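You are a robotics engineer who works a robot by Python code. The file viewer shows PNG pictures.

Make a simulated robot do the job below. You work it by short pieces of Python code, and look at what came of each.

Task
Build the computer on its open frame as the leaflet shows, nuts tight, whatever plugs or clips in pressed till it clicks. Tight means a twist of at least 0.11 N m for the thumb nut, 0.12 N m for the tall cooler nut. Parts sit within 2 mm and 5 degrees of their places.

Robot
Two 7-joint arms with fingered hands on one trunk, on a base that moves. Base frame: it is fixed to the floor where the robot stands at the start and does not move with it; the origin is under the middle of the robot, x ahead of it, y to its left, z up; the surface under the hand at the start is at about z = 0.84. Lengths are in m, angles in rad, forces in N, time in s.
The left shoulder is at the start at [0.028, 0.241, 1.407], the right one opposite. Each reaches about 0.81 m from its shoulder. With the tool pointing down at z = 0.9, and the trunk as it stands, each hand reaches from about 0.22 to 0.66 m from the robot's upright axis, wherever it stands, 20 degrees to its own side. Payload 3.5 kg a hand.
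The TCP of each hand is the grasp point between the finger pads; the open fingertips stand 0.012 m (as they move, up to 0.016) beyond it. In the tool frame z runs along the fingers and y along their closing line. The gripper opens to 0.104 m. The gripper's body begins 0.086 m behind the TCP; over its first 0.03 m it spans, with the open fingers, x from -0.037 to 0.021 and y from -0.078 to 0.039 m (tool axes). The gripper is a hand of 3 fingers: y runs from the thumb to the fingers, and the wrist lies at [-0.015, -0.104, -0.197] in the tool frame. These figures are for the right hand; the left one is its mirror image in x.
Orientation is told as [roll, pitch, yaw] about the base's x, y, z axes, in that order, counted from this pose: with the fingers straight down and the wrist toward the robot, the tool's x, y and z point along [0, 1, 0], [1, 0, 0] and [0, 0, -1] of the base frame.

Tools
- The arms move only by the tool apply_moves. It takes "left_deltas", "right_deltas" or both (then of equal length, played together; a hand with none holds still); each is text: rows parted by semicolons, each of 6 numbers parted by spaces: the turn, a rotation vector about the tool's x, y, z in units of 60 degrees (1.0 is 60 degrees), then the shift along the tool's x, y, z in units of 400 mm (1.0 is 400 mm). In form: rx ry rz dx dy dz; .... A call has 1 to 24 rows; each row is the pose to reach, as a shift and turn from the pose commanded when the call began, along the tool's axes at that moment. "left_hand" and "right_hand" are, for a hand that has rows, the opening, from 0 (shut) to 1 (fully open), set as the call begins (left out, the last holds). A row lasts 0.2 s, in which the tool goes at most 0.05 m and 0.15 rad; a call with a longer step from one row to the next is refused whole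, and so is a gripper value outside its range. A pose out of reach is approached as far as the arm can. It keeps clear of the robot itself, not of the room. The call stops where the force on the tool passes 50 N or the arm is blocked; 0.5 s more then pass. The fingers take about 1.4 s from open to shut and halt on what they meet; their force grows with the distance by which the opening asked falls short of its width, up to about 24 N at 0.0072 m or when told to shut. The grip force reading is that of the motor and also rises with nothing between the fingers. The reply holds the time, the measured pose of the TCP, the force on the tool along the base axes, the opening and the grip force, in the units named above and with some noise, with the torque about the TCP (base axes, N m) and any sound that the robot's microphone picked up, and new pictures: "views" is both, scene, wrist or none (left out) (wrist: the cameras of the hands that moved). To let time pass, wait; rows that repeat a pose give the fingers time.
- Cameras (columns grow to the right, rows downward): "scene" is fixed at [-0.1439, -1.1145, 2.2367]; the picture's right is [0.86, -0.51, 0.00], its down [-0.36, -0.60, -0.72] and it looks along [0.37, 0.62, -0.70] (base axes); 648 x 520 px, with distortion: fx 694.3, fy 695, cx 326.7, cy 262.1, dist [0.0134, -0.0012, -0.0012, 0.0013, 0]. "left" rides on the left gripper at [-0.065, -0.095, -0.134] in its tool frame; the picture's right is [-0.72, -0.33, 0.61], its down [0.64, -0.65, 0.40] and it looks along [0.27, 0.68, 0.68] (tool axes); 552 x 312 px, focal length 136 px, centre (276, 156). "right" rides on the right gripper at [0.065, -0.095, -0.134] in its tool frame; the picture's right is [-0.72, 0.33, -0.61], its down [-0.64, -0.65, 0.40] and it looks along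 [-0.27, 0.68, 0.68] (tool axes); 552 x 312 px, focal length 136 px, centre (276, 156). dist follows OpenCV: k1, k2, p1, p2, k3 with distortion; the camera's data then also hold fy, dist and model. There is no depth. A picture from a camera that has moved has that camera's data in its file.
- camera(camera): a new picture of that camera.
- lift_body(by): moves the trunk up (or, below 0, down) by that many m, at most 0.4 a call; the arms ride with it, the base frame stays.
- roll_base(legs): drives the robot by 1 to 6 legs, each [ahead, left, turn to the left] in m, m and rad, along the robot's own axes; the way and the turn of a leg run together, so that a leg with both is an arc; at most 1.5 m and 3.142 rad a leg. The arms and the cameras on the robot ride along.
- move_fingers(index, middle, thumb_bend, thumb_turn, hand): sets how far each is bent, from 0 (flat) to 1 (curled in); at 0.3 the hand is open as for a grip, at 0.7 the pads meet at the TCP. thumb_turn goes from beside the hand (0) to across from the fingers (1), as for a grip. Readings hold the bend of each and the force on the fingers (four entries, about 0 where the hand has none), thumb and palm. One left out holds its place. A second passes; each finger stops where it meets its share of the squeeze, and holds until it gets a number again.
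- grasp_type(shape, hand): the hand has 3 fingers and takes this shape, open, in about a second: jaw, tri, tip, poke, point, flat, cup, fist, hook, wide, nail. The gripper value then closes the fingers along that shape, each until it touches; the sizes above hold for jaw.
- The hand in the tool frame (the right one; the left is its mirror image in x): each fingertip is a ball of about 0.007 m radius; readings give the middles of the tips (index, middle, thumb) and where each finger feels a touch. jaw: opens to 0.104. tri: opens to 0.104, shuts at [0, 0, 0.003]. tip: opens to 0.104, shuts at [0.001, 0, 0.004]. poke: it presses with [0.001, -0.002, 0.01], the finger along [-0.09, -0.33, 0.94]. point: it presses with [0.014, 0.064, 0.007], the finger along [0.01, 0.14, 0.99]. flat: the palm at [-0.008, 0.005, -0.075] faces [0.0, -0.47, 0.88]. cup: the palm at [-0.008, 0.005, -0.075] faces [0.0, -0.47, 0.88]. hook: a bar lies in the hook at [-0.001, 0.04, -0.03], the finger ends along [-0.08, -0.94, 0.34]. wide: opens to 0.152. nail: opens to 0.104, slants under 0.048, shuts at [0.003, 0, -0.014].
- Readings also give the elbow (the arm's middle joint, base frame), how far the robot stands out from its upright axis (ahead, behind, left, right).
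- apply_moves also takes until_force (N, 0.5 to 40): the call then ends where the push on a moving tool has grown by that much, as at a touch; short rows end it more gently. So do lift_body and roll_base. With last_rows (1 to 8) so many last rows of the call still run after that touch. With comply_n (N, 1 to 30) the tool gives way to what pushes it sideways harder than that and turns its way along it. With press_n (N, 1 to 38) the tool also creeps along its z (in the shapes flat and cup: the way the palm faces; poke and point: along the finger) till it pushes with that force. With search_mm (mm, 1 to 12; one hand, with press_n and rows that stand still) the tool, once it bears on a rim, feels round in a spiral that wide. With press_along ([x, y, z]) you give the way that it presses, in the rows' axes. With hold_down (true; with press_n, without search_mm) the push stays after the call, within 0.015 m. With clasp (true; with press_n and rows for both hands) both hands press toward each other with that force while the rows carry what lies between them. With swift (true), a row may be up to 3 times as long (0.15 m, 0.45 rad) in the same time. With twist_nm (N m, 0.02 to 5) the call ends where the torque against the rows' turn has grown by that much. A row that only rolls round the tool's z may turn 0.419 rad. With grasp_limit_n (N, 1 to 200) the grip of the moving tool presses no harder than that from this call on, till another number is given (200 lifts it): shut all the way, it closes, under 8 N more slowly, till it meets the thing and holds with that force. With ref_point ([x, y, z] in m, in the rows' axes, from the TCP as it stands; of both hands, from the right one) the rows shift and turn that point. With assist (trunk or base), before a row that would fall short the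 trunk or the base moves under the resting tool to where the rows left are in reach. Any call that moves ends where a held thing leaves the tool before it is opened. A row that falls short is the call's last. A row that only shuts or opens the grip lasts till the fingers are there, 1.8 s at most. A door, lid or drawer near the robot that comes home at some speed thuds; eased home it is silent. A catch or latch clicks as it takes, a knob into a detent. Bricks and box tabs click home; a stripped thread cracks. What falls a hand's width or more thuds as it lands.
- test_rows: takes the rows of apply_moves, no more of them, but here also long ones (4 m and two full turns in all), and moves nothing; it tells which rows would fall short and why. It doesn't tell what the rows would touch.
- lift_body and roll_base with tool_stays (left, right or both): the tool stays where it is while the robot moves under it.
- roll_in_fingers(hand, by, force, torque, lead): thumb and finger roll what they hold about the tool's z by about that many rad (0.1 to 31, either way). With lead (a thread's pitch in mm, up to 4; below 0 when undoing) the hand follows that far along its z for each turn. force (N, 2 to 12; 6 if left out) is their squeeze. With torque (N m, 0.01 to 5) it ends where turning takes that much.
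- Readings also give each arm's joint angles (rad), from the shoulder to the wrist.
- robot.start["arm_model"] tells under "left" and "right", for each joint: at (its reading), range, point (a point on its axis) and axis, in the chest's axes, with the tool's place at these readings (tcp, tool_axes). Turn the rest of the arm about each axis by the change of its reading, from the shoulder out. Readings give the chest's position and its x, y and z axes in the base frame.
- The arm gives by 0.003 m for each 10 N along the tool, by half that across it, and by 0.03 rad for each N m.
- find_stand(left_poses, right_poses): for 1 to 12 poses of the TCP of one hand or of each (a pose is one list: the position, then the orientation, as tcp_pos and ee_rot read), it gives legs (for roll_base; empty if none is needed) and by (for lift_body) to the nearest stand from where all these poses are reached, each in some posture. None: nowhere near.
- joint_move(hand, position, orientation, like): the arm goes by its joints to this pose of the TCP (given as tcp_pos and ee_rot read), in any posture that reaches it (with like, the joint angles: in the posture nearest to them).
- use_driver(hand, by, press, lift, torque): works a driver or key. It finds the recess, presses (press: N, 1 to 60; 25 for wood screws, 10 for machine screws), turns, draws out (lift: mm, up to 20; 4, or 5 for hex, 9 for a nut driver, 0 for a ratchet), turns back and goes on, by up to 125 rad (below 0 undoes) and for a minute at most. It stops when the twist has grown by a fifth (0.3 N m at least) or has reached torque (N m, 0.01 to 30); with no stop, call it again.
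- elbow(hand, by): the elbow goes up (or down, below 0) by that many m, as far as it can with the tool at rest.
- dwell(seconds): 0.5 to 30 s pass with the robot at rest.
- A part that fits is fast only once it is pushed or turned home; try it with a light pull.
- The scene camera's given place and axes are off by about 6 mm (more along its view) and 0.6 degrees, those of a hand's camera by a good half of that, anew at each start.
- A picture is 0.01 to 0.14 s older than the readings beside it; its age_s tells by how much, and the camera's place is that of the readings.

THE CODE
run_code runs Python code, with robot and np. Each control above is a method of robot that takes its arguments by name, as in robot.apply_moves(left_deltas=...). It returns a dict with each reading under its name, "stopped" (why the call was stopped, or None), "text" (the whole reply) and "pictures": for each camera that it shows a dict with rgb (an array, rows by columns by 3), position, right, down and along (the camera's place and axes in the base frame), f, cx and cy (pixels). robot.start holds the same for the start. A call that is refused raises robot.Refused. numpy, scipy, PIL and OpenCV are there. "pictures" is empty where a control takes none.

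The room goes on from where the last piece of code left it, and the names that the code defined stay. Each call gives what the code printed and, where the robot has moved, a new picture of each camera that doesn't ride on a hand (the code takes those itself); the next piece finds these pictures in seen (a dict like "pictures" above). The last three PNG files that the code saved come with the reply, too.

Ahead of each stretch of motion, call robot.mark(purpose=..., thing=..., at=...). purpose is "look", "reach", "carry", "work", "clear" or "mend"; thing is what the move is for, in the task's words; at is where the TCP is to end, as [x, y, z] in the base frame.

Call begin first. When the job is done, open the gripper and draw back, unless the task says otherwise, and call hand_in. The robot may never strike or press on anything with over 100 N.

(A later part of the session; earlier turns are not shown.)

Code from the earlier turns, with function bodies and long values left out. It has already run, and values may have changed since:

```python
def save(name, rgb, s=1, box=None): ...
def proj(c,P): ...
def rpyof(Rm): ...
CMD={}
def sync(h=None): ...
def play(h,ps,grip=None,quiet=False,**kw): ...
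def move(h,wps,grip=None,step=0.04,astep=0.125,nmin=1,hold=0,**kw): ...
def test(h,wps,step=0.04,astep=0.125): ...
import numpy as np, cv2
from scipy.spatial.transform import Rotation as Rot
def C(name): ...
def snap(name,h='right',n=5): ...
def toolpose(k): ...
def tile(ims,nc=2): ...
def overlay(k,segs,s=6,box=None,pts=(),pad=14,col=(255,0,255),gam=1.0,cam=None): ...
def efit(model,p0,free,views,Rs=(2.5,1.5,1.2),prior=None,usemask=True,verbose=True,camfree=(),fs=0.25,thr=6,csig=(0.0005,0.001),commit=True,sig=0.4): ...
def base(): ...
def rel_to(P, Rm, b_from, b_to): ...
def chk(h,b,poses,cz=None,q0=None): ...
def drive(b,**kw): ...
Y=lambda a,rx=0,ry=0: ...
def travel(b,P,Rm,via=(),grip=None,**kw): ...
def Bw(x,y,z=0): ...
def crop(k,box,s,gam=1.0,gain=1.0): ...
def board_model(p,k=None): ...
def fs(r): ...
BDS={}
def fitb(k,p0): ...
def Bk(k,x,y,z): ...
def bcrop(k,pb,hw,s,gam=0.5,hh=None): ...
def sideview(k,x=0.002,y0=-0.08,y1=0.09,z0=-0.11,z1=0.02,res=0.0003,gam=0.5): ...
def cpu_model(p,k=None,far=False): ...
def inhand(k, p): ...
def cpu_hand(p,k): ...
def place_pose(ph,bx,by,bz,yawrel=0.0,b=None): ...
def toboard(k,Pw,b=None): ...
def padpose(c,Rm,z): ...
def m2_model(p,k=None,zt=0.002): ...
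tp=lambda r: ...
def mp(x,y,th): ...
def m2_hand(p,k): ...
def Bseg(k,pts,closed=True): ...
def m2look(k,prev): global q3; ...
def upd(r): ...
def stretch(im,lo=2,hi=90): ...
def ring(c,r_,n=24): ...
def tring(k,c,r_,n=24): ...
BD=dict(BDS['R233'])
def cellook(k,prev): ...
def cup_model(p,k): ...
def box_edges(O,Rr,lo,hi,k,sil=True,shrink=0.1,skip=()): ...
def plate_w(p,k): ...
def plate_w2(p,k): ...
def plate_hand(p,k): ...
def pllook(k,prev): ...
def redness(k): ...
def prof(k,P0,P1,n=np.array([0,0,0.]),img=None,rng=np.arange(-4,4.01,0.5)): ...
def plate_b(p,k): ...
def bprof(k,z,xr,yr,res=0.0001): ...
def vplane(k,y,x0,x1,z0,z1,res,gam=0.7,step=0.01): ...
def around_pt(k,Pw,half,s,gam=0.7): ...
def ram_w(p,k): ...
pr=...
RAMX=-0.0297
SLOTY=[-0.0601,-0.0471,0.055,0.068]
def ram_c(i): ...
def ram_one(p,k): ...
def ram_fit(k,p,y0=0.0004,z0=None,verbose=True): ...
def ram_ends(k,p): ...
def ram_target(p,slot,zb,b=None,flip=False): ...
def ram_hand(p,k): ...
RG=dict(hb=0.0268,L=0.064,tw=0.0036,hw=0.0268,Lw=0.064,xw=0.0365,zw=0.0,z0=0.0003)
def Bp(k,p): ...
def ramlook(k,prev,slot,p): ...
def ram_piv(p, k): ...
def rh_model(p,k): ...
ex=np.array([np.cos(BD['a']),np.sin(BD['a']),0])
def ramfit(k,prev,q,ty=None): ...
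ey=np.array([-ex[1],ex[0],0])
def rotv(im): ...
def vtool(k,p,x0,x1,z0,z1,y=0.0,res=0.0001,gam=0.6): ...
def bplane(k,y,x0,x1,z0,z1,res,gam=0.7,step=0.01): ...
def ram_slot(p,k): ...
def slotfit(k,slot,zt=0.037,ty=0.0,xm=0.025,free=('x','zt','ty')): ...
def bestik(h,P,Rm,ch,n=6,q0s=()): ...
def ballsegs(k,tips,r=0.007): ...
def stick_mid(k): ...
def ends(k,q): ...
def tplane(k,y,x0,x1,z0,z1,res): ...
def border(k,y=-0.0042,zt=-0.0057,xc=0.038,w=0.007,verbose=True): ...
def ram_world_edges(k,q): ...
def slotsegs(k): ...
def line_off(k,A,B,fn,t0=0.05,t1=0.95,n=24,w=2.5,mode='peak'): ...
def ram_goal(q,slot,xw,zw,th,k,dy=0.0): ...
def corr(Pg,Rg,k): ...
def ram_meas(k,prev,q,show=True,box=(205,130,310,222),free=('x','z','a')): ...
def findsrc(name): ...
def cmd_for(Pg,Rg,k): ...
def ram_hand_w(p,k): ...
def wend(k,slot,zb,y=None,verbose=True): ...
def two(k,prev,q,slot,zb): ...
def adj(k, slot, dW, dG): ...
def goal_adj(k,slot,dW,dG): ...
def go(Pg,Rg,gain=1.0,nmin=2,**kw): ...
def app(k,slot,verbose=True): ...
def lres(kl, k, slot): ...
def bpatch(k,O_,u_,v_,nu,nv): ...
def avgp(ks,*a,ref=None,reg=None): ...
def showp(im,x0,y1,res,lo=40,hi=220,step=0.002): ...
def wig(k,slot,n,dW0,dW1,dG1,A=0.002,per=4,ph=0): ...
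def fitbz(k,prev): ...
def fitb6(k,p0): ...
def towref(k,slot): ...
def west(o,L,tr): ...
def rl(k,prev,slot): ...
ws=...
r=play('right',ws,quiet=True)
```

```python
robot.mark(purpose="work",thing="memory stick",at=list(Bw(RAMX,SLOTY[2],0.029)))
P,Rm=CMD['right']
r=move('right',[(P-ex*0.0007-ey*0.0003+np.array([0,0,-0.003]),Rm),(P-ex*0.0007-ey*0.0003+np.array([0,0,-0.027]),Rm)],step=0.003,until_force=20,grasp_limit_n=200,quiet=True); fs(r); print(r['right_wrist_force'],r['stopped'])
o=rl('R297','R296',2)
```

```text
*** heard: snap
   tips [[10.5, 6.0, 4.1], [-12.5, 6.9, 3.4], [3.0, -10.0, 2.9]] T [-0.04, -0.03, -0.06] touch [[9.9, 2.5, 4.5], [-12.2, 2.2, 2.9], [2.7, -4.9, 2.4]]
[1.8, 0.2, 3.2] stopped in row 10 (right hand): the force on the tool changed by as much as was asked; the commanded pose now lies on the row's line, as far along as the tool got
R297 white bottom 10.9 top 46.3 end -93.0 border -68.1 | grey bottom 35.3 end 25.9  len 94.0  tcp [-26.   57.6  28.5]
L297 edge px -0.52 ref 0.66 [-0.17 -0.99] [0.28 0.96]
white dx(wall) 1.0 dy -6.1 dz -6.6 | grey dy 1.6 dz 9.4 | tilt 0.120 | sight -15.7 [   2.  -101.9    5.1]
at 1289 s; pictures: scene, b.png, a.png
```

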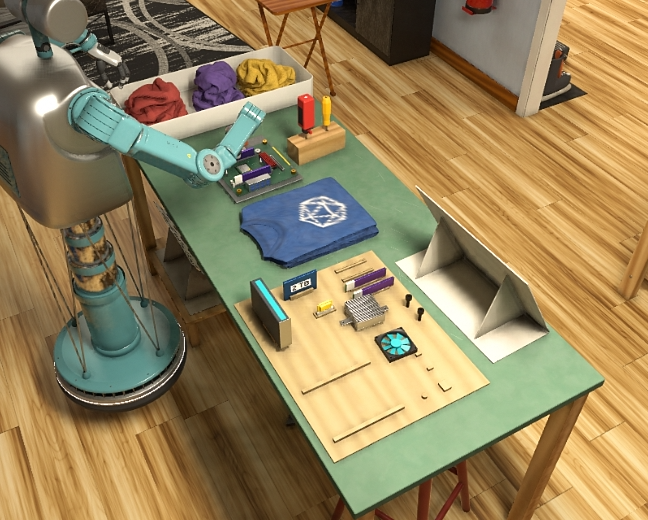

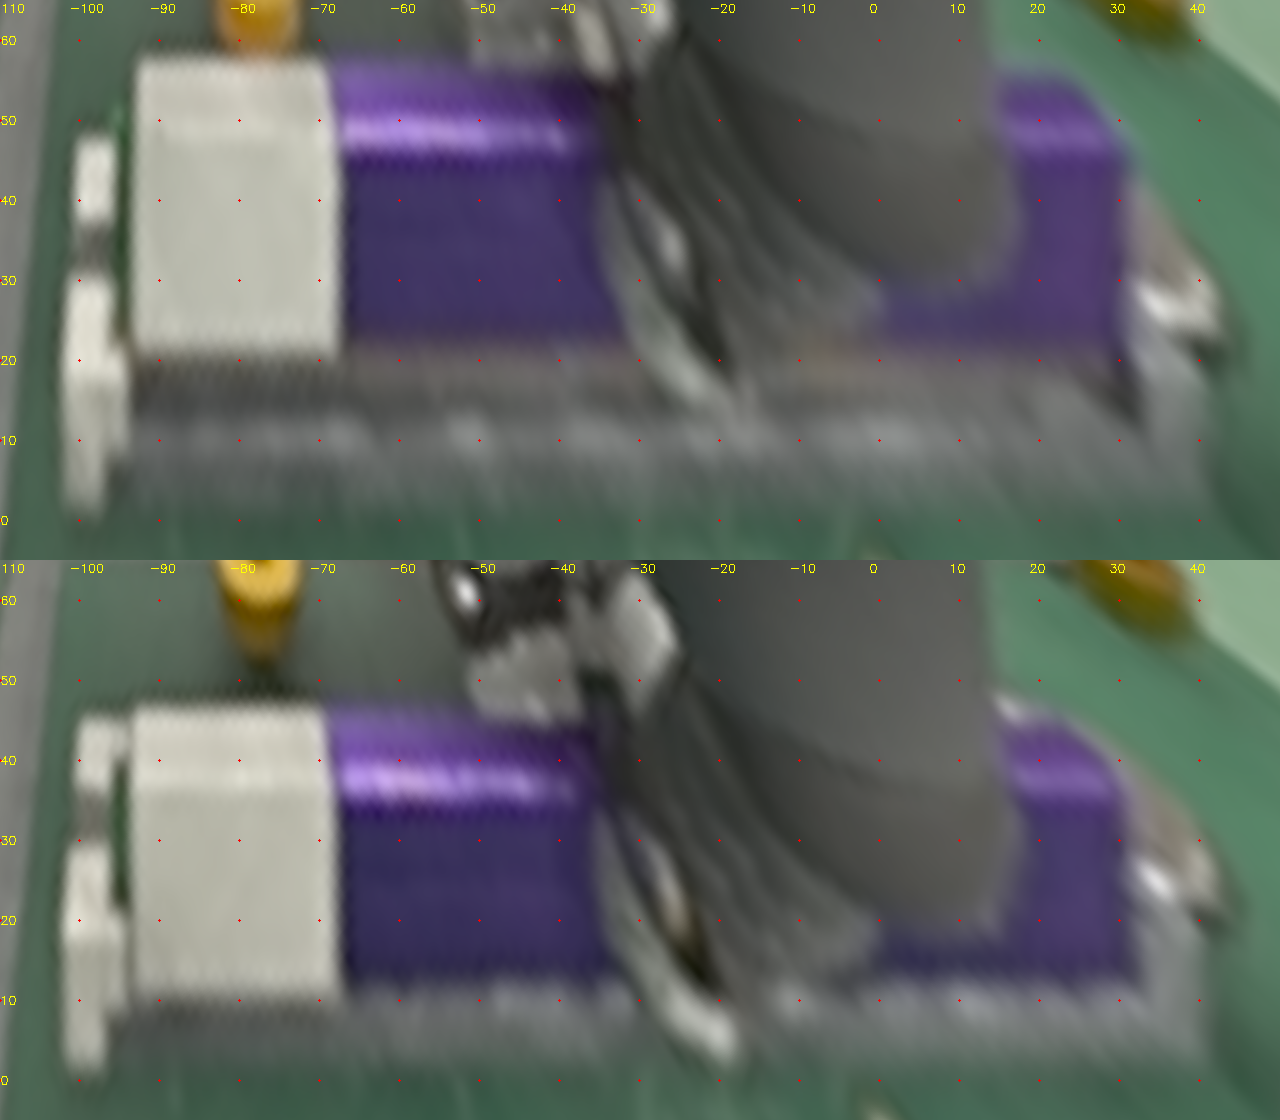

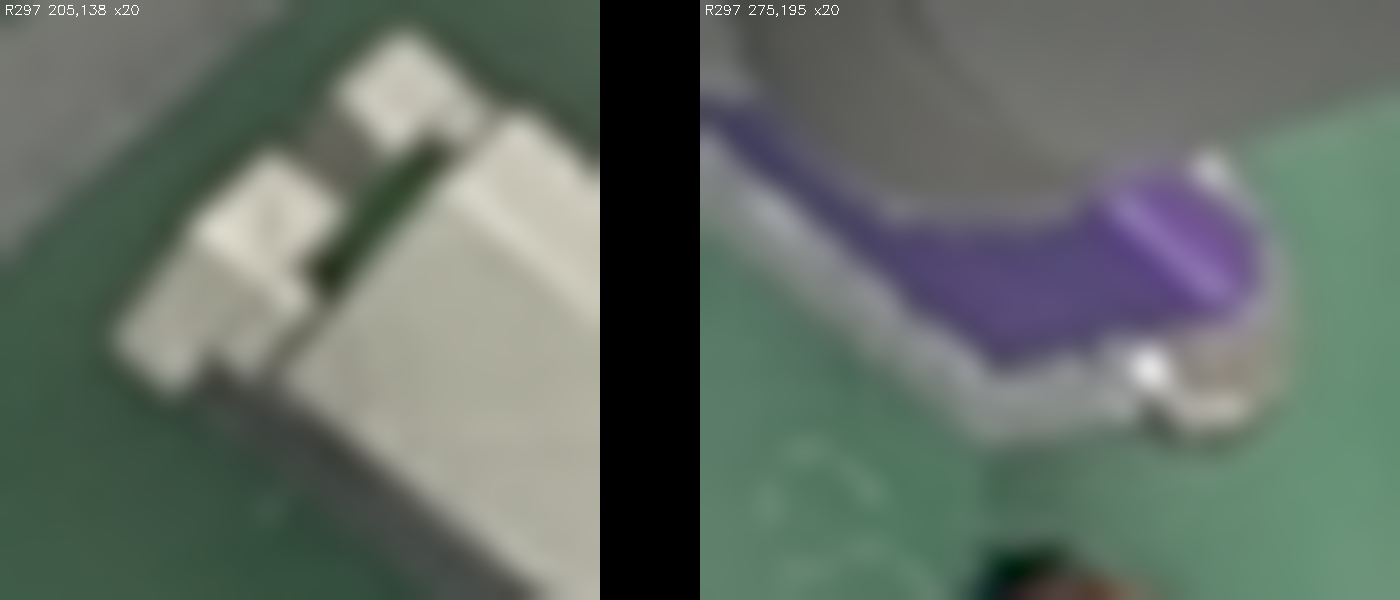

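```python
sync('right'); P,Rm=CMD['right']
robot.mark(purpose="clear",thing="memory stick",at=[0.57,0.64,0.945])
r=play('right',[(P,Rm),(P+np.array([0,0,0.008]),Rm),(P+np.array([0,0,0.028]),Rm),(P+np.array([0,-0.005,0.052]),Y(1.59))],grip=0.16,quiet=True); fs(r); print(r['right_wrist_force'],r['stopped'])
snap('R298'); fitb('R298',BDS['R297']); print(towref('R298',2)); app('R298',2)
save('b.png',bplane('R298',SLOTY[2]-0.0034,-0.11,0.05,-0.005,0.065,0.000125))
snap('L298',h='left'); save('a.png',crop('L298',(282,45,337,102),14,gam=0.7))
psi=np.pi/2+pr['a']
bT=(0.06,0.17,0.15)
Pa=ram_c(2)+np.array([0,0,0.06])
Pm,Rm_=rel_to(Pa,Y(psi),base(),np.array(bT)); print(Pm,rpyof(Rm_))
chk('right',bT,[(Pa,Y(psi)),(ram_c(2),Y(psi))])
print(test('right',[(Pm,Rm_),(Pm+np.array([0,0,-0.06]),Rm_)]))
```

```text
tips [[6.1, 16.5, 4.2], [-11.0, 15.3, 3.3], [0.1, -16.3, 3.6]] T [-0.02, 0.01, -0.03] touch []
[0.0, 0.8, -0.5] None
[   0.8 -102.2    7.8]
R298 white bottom 9.8 top 49.6 end -92.8 border -67.7 | grey bottom 34.0 end 28.2  len 95.9  tcp [-28.2  52.5  79.7]
[0.6306 0.5083 0.9404] [0.     0.     1.6238]
   [ 0.641 -0.019  0.94 ] err 0.0 [ 0.96  0.49 -0.56  0.84  1.36 -1.49 -1.37] marg 0.51 elb [ 0.38 -0.16  1.14]
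   [ 0.641 -0.019  0.88 ] err 0.0 [ 0.97  0.41 -0.57  0.59  1.35 -1.39 -1.56] marg 0.56 elb [ 0.38 -0.13  1.14]
every row is in reach
right fingertips at the last pose, as now bent (base frame): [[0.621, 0.522, 0.876], [0.638, 0.522, 0.877], [0.628, 0.491, 0.877]]
at 1293 s; pictures: scene, b.png, a.png
```

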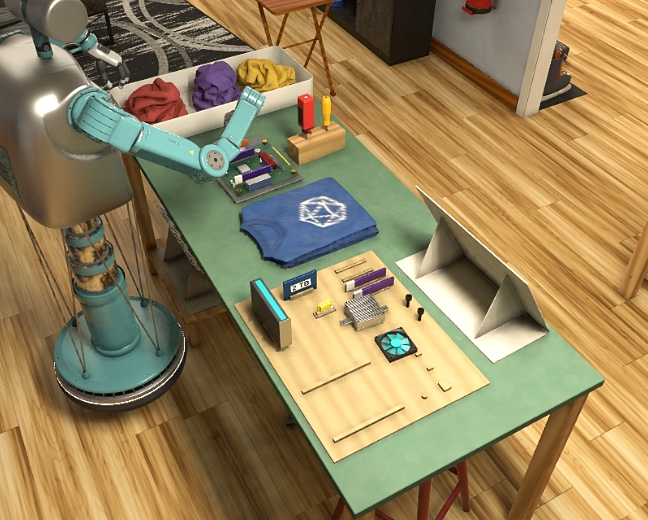

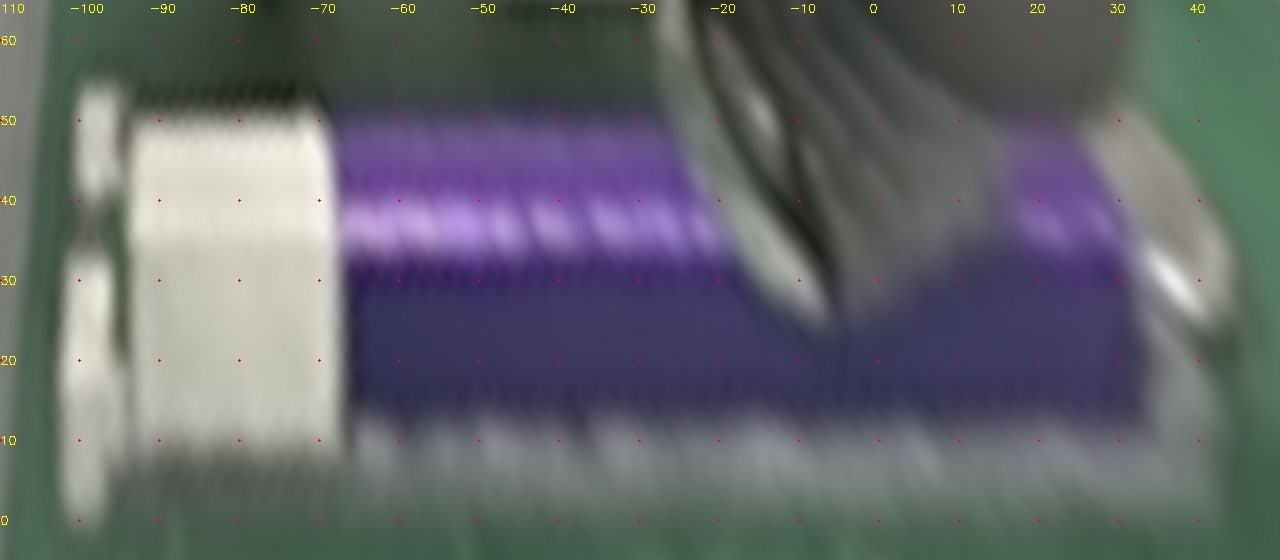

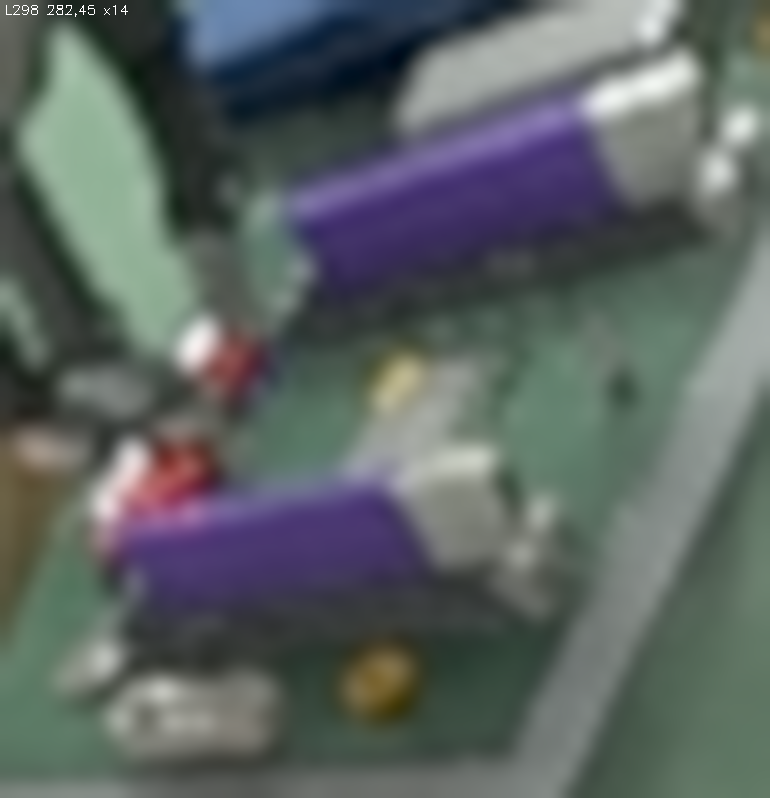

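```python
robot.mark(purpose="reach",thing="memory stick",at=list(ram_c(2)+np.array([0,0,0.0006])))
upd(robot.grasp_type(shape='tip',hand='right'))
Pa=ram_c(2)+np.array([0,0,0.058])
travel(bT,Pa,Y(psi),grip=0.15)
sync('right')
Pg=ram_c(2)+np.array([0.0008,0,0.012])
r=move('right',[(Pg,Y(psi))],step=0.025,hold=1,quiet=True); fs(r); print(r['right_tcp_pos'],r['right_ee_rot'])
snap('R299')
def trayfit(k,i):
    def mdl(p,k):
        D=Rot.from_euler('z',p['a']).as_matrix(); O=np.array([p['x'],p['y'],p['z']]); W=lambda *v:O+D@np.array(v); t=0.0035
        return {'tf':(W(-0.033,t-0.0003,0),W(-0.015,t-0.0003,0)),'tw':(W(-0.062,RG['tw']-0.0003,-RG['zw']),W(-0.039,RG['tw']-0.0003,-RG['zw'])),
                'wp':(W(-RG['xw'],-t,-0.002),W(-RG['xw'],-t,-0.022)),'wt':(W(-RG['xw'],-0.003,0),W(-RG['xw'],0.003,0)),'t2':(W(0.054,t-0.0003,0),W(0.062,t-0.0003,0)),'fe':(W(RG['L'],-t,-0.003),W(RG['L'],-t,-0.02))}
    c=ram_c(i); p=efit(mdl,dict(x=c[0],y=c[1],z=c[2],a=pr['a']),('x','y'),[k],Rs=(2.5,1.5,1.2),usemask=False,verbose=1)
    save('a.png',overlay(k,mdl(p,k),s=8,box=(200,125,315,222),gam=0.7)); return p
print(ram_c(2),RG); p3=trayfit('R299',2); print(toolpose('R299')[0])
```

```text
base [0.0576, 0.1738, 0.159] stop None
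    right P [ 0.64   -0.02    0.9376] rpy [0.008 0.001 1.56 ] F [-1.1, 0.0, 0.7] T [0.05, 0.03, -0.01] w 0.0162 gf 0.0 [0.0, 0.0, 0.0, 0.0, 0.0, 0.0]
   tips [[0.0, 14.1, 3.4], [-9.8, -4.1, -47.4], [-0.1, -15.9, 2.8]] T [-0.02, -0.02, 0.01] touch []
[0.639, -0.0185, 0.8916] [-0.002, -0.002, 1.549]
[ 0.6405 -0.0191  0.8804] {'hb': 0.0268, 'L': 0.064, 'tw': 0.0036, 'hw': 0.0268, 'Lw': 0.064, 'xw': 0.0365, 'zw': 0.0, 'z0': 0.0003}
n 25 med px 0.076 x=0.6392(0.2) y=-0.0187(0.1)
[ 0.639  -0.0186  0.8914]
at 1299 s; pictures: scene, a.png
```

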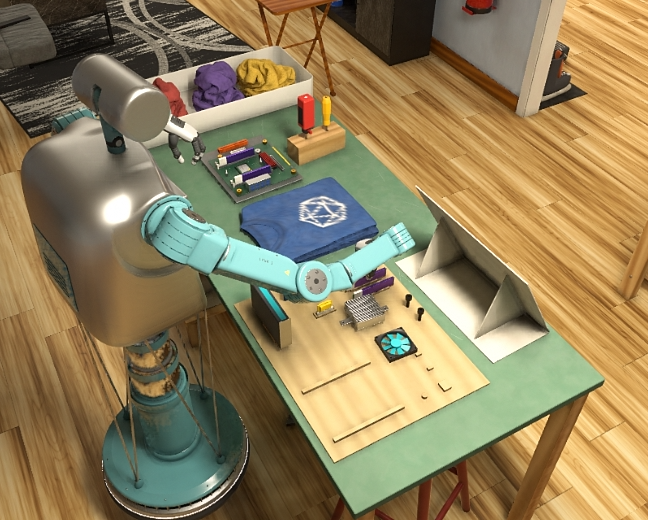

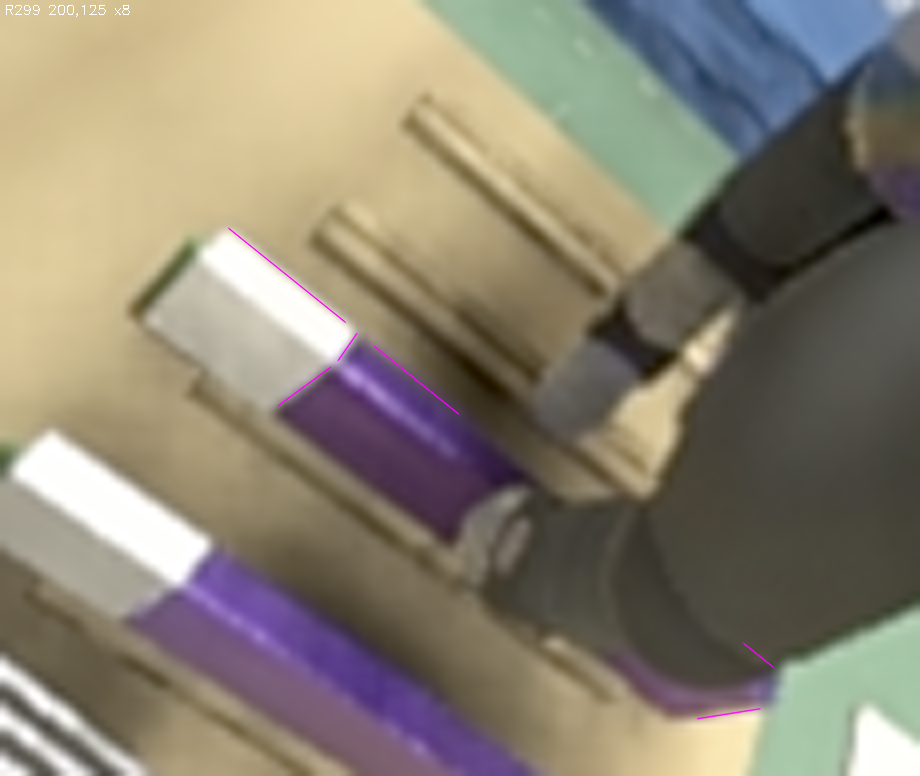

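```python
P,Rm=CMD['right']
r=move('right',[(P+np.array([0.0012,0.0,-0.0104]),Rm)],nmin=3,hold=1,quiet=True); print(r['right_tcp_pos'],r['right_wrist_force'])
snap('R300'); p3=trayfit('R300',2); print(toolpose('R300')[0])
```

```text
[0.6416, -0.0178, 0.8818] [0.4, -0.5, 0.1]
n 26 med px 0.084 x=0.6397(0.2) y=-0.0182(0.1)
[ 0.6415 -0.0183  0.8818]
at 1300 s; pictures: scene, a.png
```

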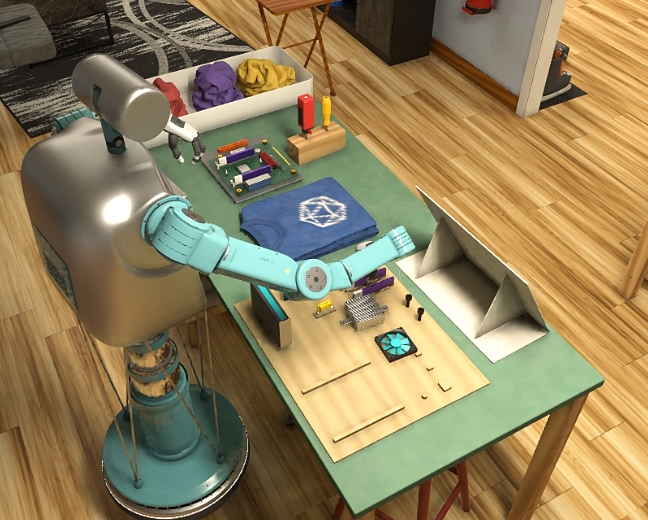

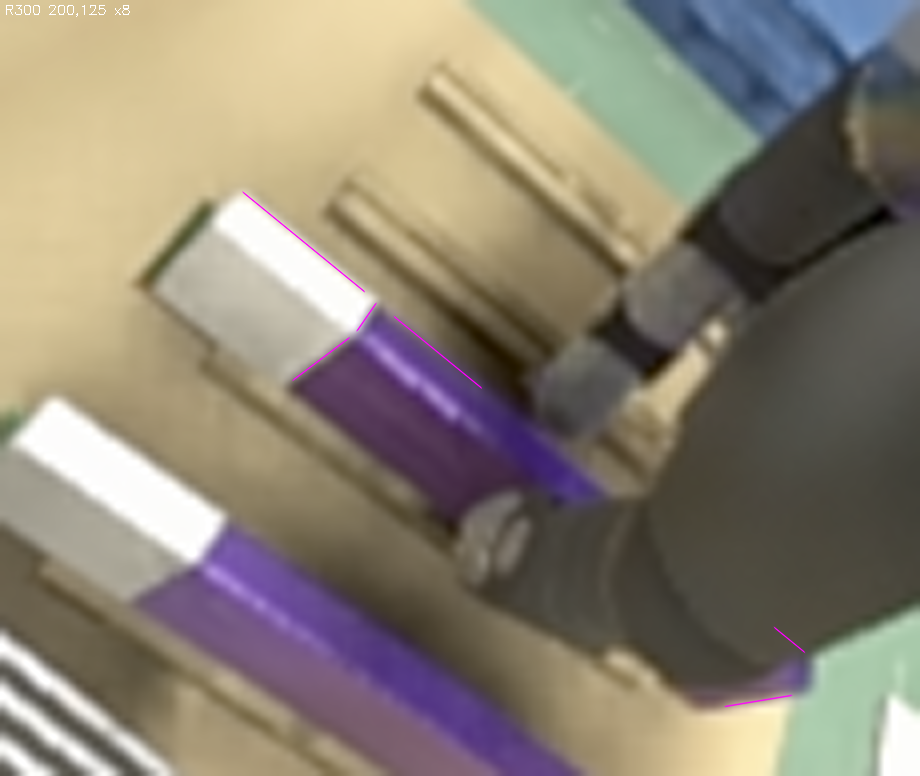

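```python
P,Rm=CMD['right']; P=P+np.array([-0.0003,0,-0.0012])
r=play('right',[(P,Rm)]*4,grip=0.0,grasp_limit_n=12,quiet=True)
fs(r); print(r['right_tcp_pos'],r['right_wrist_force'],r['right_finger forces'],r['right_gripper_width'])
snap('R301'); p3=trayfit('R301',2); print(toolpose('R301')[0])
```

```text
tips [[1.3, 7.4, 3.7], [-9.3, -2.5, -49.7], [0.1, -9.1, 2.7]] T [0.05, -0.02, -0.05] touch [[2.3, 3.3, 3.4], None, [-0.1, -4.6, 3.1]]
[0.6421, -0.0188, 0.88] [0.5, -0.1, 0.2] [9.7, 0.0, 0.0, 0.0, 9.6, 0.1] 0.0043
n 28 med px 0.129 x=0.6399(0.2) y=-0.0174(0.2)
[ 0.6424 -0.0181  0.8804]
at 1301 s; pictures: scene, a.png
```

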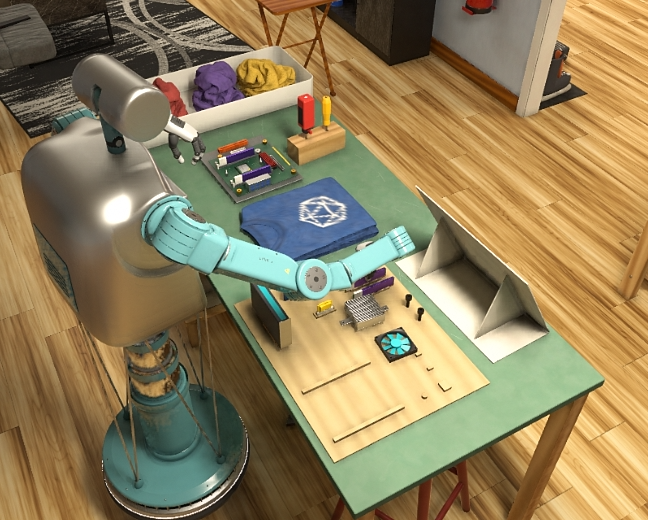

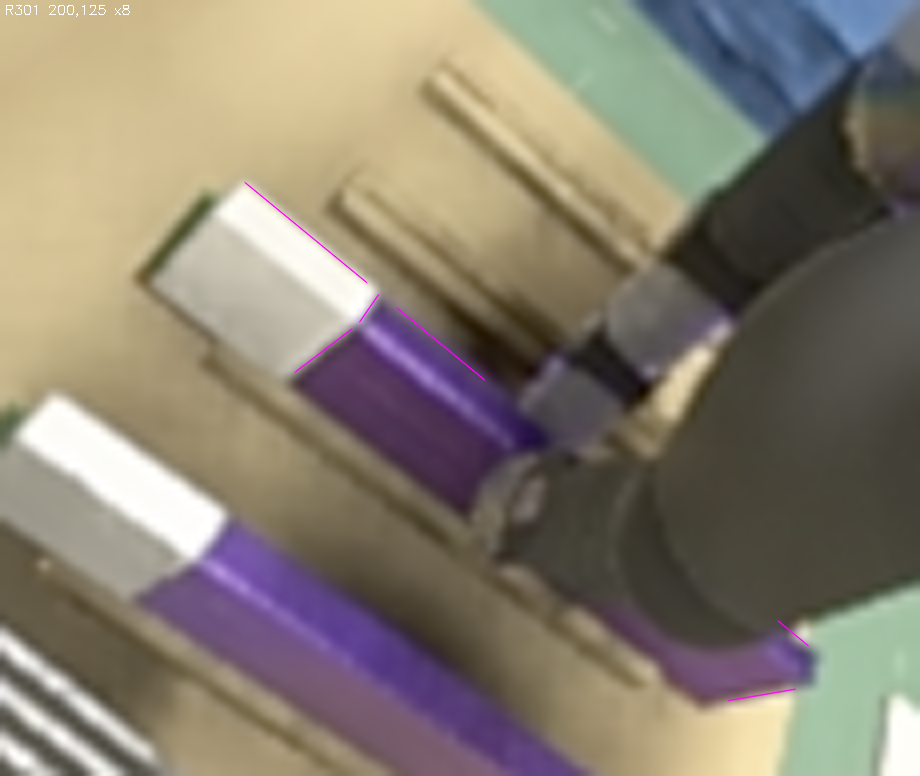

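```python
q3=dict(x=0.0022,y=-0.0007,z=-0.0016,a=0.0,tx=0.0,ty=0.0)
Pt2,Rt2=ram_target(q3,1,0.055); print(Pt2,rpyof(Rt2))
robot.mark(purpose="carry",thing="memory stick",at=list(Bw(RAMX,SLOTY[1],0.049)))
P,Rm=CMD['right']
bF=(0.04,0.60,0.2)
Pm,Rm_=rel_to(Pt2,Rt2,base(),np.array(bF)); print(Pm)
r=move('right',[(P+np.array([0,0,0.014]),Rm),(P+np.array([-0.003,0.005,0.04]),Rm),(Pm,Rm_)],step=0.022,quiet=True); fs(r); print(r['stopped'],r['right_finger forces'])
snap('R302')
qq=efit(ram_hand,q3,('x','z','a'),['R302'],Rs=(2,1.5,1.2),usemask=False,verbose=1); border('R302',-0.0041,-0.0016)
save('a.png',tile([overlay('R302',ram_hand(qq,'R302'),s=7,box=(205,130,310,222),gam=0.7),crop('R302',(205,130,310,222),7,gam=0.7)]))
```

```text
[0.5731 0.552  0.9506] [0.     0.     1.5909]
[0.5883 0.104  0.9506]
   tips [[1.4, 6.8, 3.9], [-8.3, -2.4, -58.3], [0.1, -9.1, 2.7]] T [-0.02, 0.01, 0.03] touch [[1.0, 3.4, 3.1], None, [-0.2, -4.1, 2.9]]
None [10.7, 0.1, 0.0, 0.0, 10.8, 0.0]
n 59 med px 0.081 x=0.0029(0.2) z=-0.0025(0.2) a=-0.0206(2.4)
R302 pitch 0.006  x at top 37.3 mid 37.4
at 1303 s; pictures: scene, a.png
```

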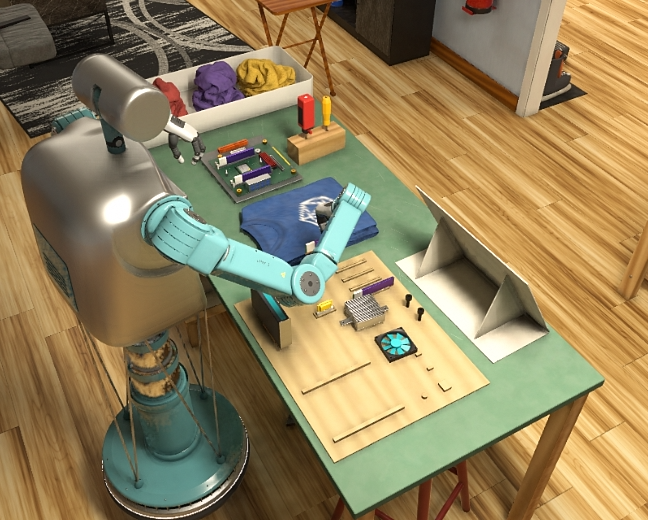

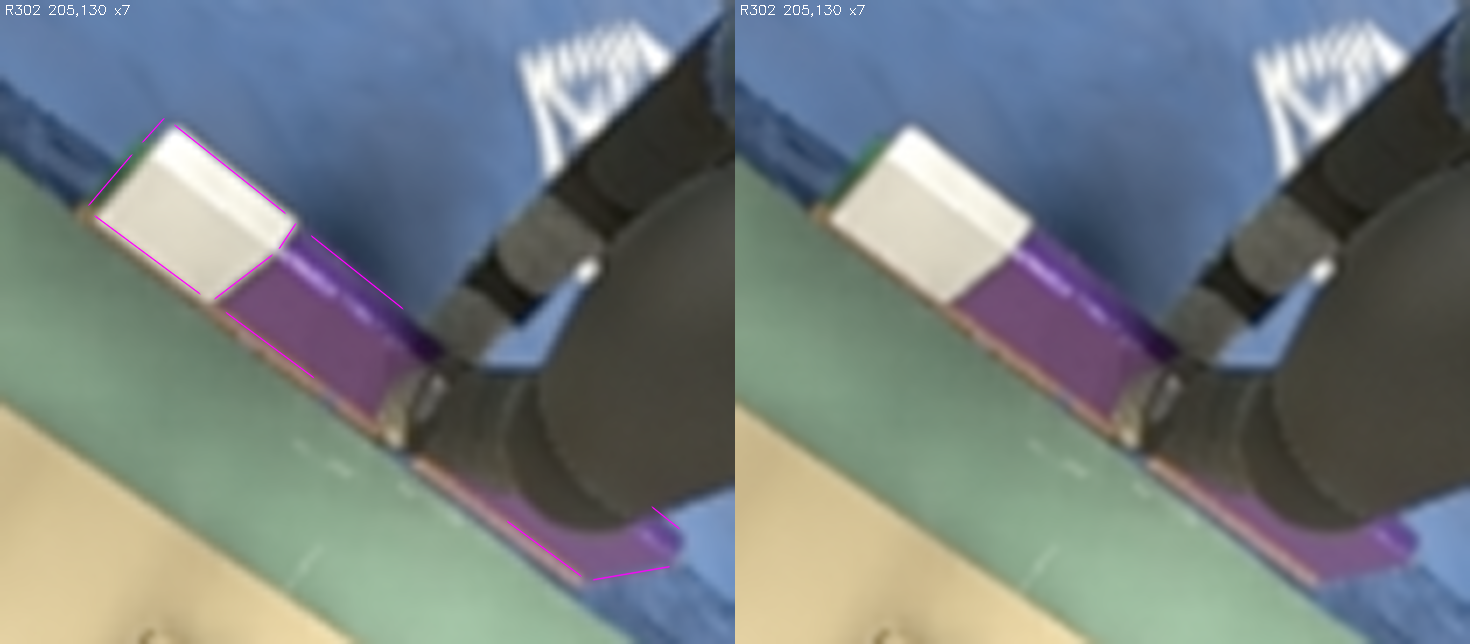

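```python
def pedge(k,O_,u_,n,v_,m,sg,ch=1):
    im=bpatch(k,O_,v_,u_,m,n)[...,ch].mean(1); s=np.arange(n)
    d=np.clip(sg*np.gradient(im),0,None); i=d.argmax(); d=np.clip(d-0.5*d.max(),0,None); d[np.abs(s-i)>15]=0
    return (d*s).sum()/d.sum()
def tow2(k,pair):
    y0,y1=SLOTY[2*pair],SLOTY[2*pair+1]
    a=-3+0.1*pedge(k,(-0.1012,y0-0.007,0),(0,0.0001,0),60,(0.0005,0,0),5,1)
    b=-3+0.1*pedge(k,(-0.1012,y1+0.001,0.0167),(0,0.0001,0),60,(0.0005,0,0),4,-1)
    c=-3+0.1*pedge(k,(-0.1052,y0-0.0025,0.0167),(0.0001,0,0),60,(0,0.0005,0),11,1)
    return np.round([a,b,c],2)
for k,pp in [('R259',0),('R260',0),('R265',0),('R266',0),('R268',0),('R269',0),('R276',1),('R282',1),('R290',1),('R295',1),('R296',1),('R297',1),('R298',1)]: print(k,tow2(k,pp))
q3=efit(ram_hand,dict(q3,z=-0.002),('x','y','a','tx'),['R302'],Rs=(2,1.5,1.2),usemask=False,verbose=1)
drive(bF); sync('right')
def ram_goal2(q,slot,dx,dy,dz,th,roll,b):
    # white corner at (dx from the white wall, dy, dz from the tower top), tilt th, top leaning +y by roll
    P,Rm=ram_target(q,slot,0.0167-0.0014,b)
    D0=Rot.from_euler('z',b['a']).as_matrix(); O=np.array([b['x'],b['y'],b['z']])
    Cw=O+D0@np.array([RAMX-0.0665,SLOTY[slot],0.0167]); D=Rot.from_rotvec(-th*ey).as_matrix()@Rot.from_rotvec(-roll*ex).as_matrix()
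    return Cw+D@(P-Cw)+ex*(dx+0.0004)+ey*dy+np.array([0,0,dz]), D@Rm
Pg,Rg=ram_goal2(q3,1,0.001,0,0.005,0.02,0.10,dict(BDS['R268'])); print(Pg,rpyof(Rg))
r=move('right',[(Pg+np.array([0,0,0.008]),Rg),(Pg,Rg)],step=0.012,astep=0.06,hold=1,quiet=True); fs(r); print(r['right_tcp_pos'],r['right_wrist_force'])
snap('R303'); fitb('R303',BDS['R268']); snap('L303',h='left'); print(tow2('R303',0),ends('R303',q3).tolist())
save('a.png',tile([overlay('R303',ram_hand(q3,'R303'),s=7,box=(195,130,300,222),gam=0.7),crop('R303',(195,130,300,222),7,gam=0.7)]))
save('b.png',around_pt('L303',Bw(-0.05,-0.047,0.02),24,18))
```

```text
R259 [ 0.72  0.08 -0.07]
R260 [ 0.73  0.08 -0.09]
R265 [ 0.63 -0.21 -0.12]
R266 [0.87 0.17 0.03]
R268 [ 0.74 -0.08 -0.03]
R269 [ 0.3   0.08 -0.12]
R276 [ 1.9   1.02 -0.06]
R282 [ 1.78  1.21 -0.11]
R290 [ 1.21  0.66 -0.07]
R295 [ 0.03 -0.3  -0.02]
R296 [ 1.66  0.84 -0.1 ]
R297 [ 1.71  0.94 -0.11]
R298 [ 0.96  0.21 -0.2 ]
n 60 med px 0.107 x=0.0028(0.1) y=-0.0000(0.2) a=-0.0252(2.6) tx=0.0336(9.5)
base [0.0434, 0.5953, 0.199] stop None
    right P [0.5753 0.5535 0.9498] rpy [-0.002 -0.001  1.587] F [-0.2, 0.2, -1.6] T [-0.01, 0.01, 0.0] w 0.004 gf 11.6 [10.8, 0.0, 0.0, 0.0, 10.7, 0.1]
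[0.574  0.5548 0.9167] [-0.0216  0.0659  1.5656]
   tips [[1.4, 6.8, 3.9], [-8.3, -2.4, -58.3], [0.1, -9.1, 2.7]] T [-0.02, 0.01, 0.01] touch [[1.5, 3.7, 2.8], None, [0.3, -3.8, 3.1]]
[0.5735, 0.5554, 0.9172] [0.5, -0.3, -1.3]
[ 0.55 -0.01 -0.11] [[-95.5, -49.1, 20.9], [37.5, -48.2, 23.1]]
at 1308 s; pictures: scene, a.png, b.png
```

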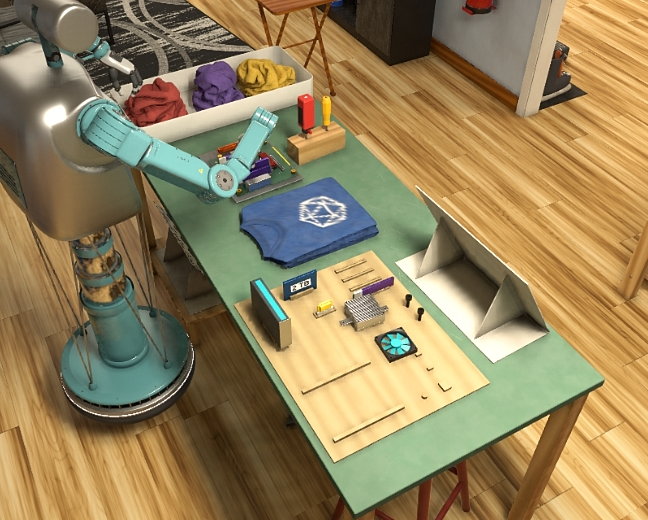

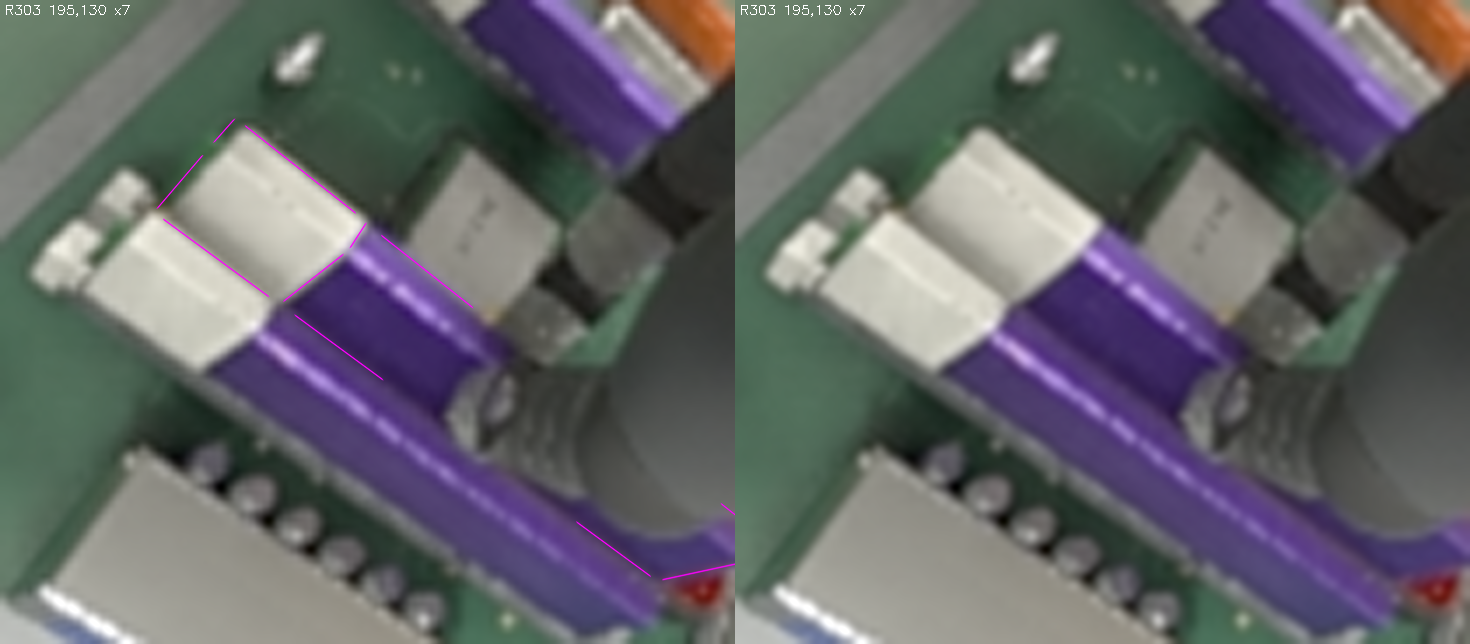

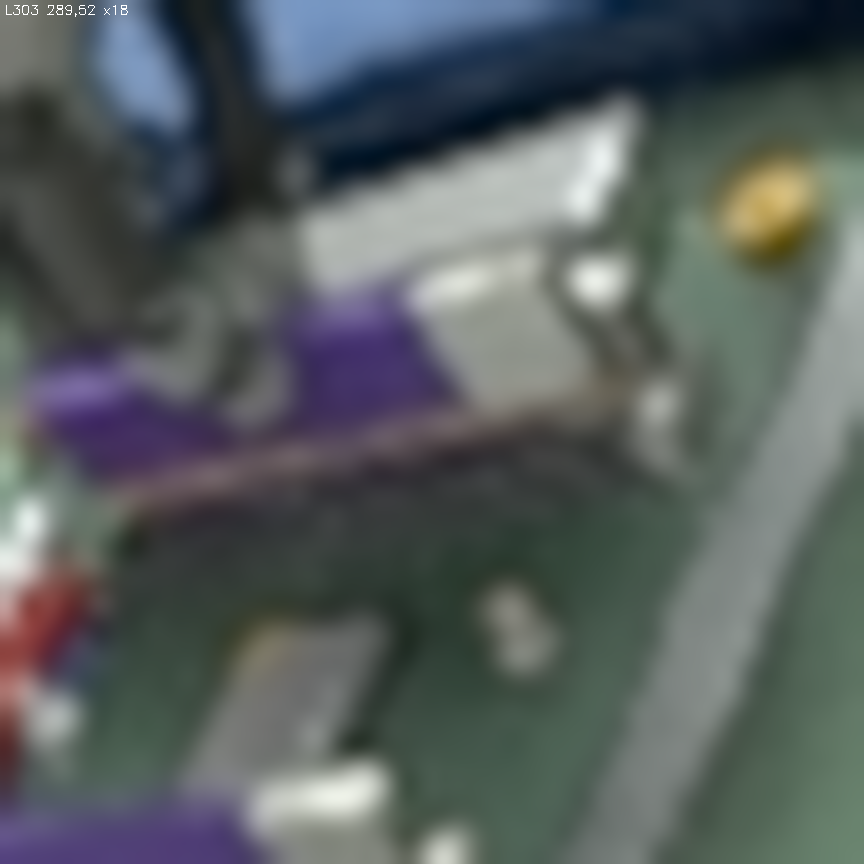

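```python
print({n:round(BDS['R303'][n]*1e3,1) for n in ('x','y','a')},{n:round(BDS['R268'][n]*1e3,1) for n in ('x','y','a')},toolpose('R303')[0],rpyof(toolpose('R303')[1]))
def ram_top(p,k):
    d=ram_hand(p,k); return {n:d[n] for n in ('tf','tw','wt','t2')}|{'wp':(d['wp'][0],d['wp'][0]+0.75*(d['wp'][1]-d['wp'][0])),'fe':(d['fe'][0],d['fe'][0]+0.75*(d['fe'][1]-d['fe'][0]))}
def xmeas(k,q,slot):
    E,O,Rr=ram_ends(k,q); Eb=np.array([toboard(k,e) for e in E]); tilt=(Eb[1,2]-Eb[0,2])/0.133
    Ob=toboard(k,O+Rr@np.array([0.055,-0.0035,0.005])); dn=toboard(k,O+Rr@np.array([0.055,-0.0035,0.0055]))-Ob
    xe=-98+0.1*pedge(k,(-0.098,Ob[1],Ob[2]),(0.0001,0,0),100,dn,16,1,ch=2)
    xb=-73+0.1*pedge(k,(-0.073,Ob[1],Ob[2]),(0.0001,0,0),110,dn,24,-1)
    return xe+25*tilt*1,xb+23*tilt,tilt
def nb_x(k,slot):
    y=SLOTY[slot]-0.0034
    return -98+0.1*pedge(k,(-0.098,y,0.03),(0.0001,0,0),100,(0,0,-0.0005),20,1,ch=2), -73+0.1*pedge(k,(-0.073,y,0.03),(0.0001,0,0),110,(0,0,-0.0005),24,-1)
def lline(k,q,slot):
    kl='L'+k[1:]; s=ram_world_edges(k,q)
    ts,o,nn=line_off(kl,*s['tab'],lambda im: im[...,0]-0.6*im[...,1]-0.4*im[...,2],0.22,0.95,w=2.5)
    c=np.polyfit(ts,o,1)
    A=Bp(k,(-0.06,SLOTY[2]+0.0008+0.0034,0.0095)); B=Bp(k,(0.025,SLOTY[2]+0.0008+0.0034,0.0095))
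    t2,o2,n2=line_off(kl,A,B,lambda im: im[...,2]-im[...,1],0,1,n=20,w=2.5,mode='rise')
    print('left tab line: white %.2f grey %.2f | ref %.2f'%(c[1],c[1]+c[0],np.median(o2)),np.round(np.polyfit(t2,o2,1),2),nn.round(2))
    return s
def rl2(k,prev,q,slot,new=True):
    if new: snap(k); fitb(k,BDS[prev]); snap('L'+k[1:],h='left')
    t=tow2(k,slot//2); dy=(t[0]-0.72+t[1])/2
    qt=efit(ram_top,dict(q),('x','y','ty'),[k],Rs=(2.5,1.5,1.2),usemask=False,verbose=1)
    for nm,qq in (('rigid',q),('refit',qt)):
        e=ends(k,qq); print(nm,'white dy %.1f dz %.1f | grey dy %.1f dz %.1f'%(e[0,1]-dy-SLOTY[slot]*1e3,e[0,2]-16.7,e[1,1]-dy-SLOTY[slot]*1e3,e[1,2]-16.7))
    xe,xb,tilt=xmeas(k,qt,slot); ne,nb=nb_x(k,slot-1)
    print('x vs seated: by end %.1f by border %.1f'%(xe-ne,xb-nb),'tilt %.3f'%tilt,'tower',t,'tcp',np.round(toboard(k,toolpose(k)[0])*1e3-[0,dy,0],1))
    s=lline(k,qt,slot)
    save('a.png',tile([overlay(k,ram_top(qt,k),s=7,box=(195,130,310,225),gam=0.7),crop(k,(196,140,236,178),17.5,gam=0.8)]))
    u=proj(C('L'+k[1:]),Bw(-0.035,SLOTY[slot],0.02)[None])[0]; bx=(int(u[0])-22,int(u[1])-15,int(u[0])+22,int(u[1])+13)
    save('b.png',tile([overlay('L'+k[1:],s,s=17,box=bx,gam=0.7),crop('L'+k[1:],bx,17,gam=0.7)]))
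    return qt
q3['x']=0.0018
qt=rl2('R303','R268',q3,1,new=False)
```

```text
{'x': np.float64(600.3), 'y': np.float64(600.7), 'a': np.float64(19.7)} {'x': np.float64(599.3), 'y': np.float64(599.4), 'a': np.float64(21.4)} [0.5744 0.5546 0.9171] [-0.0184  0.0636  1.5707]
n 30 med px 0.099 x=0.0026(0.2) y=-0.0006(0.3) ty=0.0152(8.2)
rigid white dy -1.9 dz 4.2 | grey dy -1.0 dz 6.5
refit white dy -2.4 dz 5.3 | grey dy -1.6 dz 5.5
x vs seated: by end 2.0 by border 2.0 tilt 0.002 tower [ 0.55 -0.01 -0.11] tcp [-26.8 -45.4  53.9]
left tab line: white -0.34 grey 0.68 | ref 0.33 [0.04 0.33] [-0.23 -0.97]
at 1308 s; pictures: a.png, b.png
```

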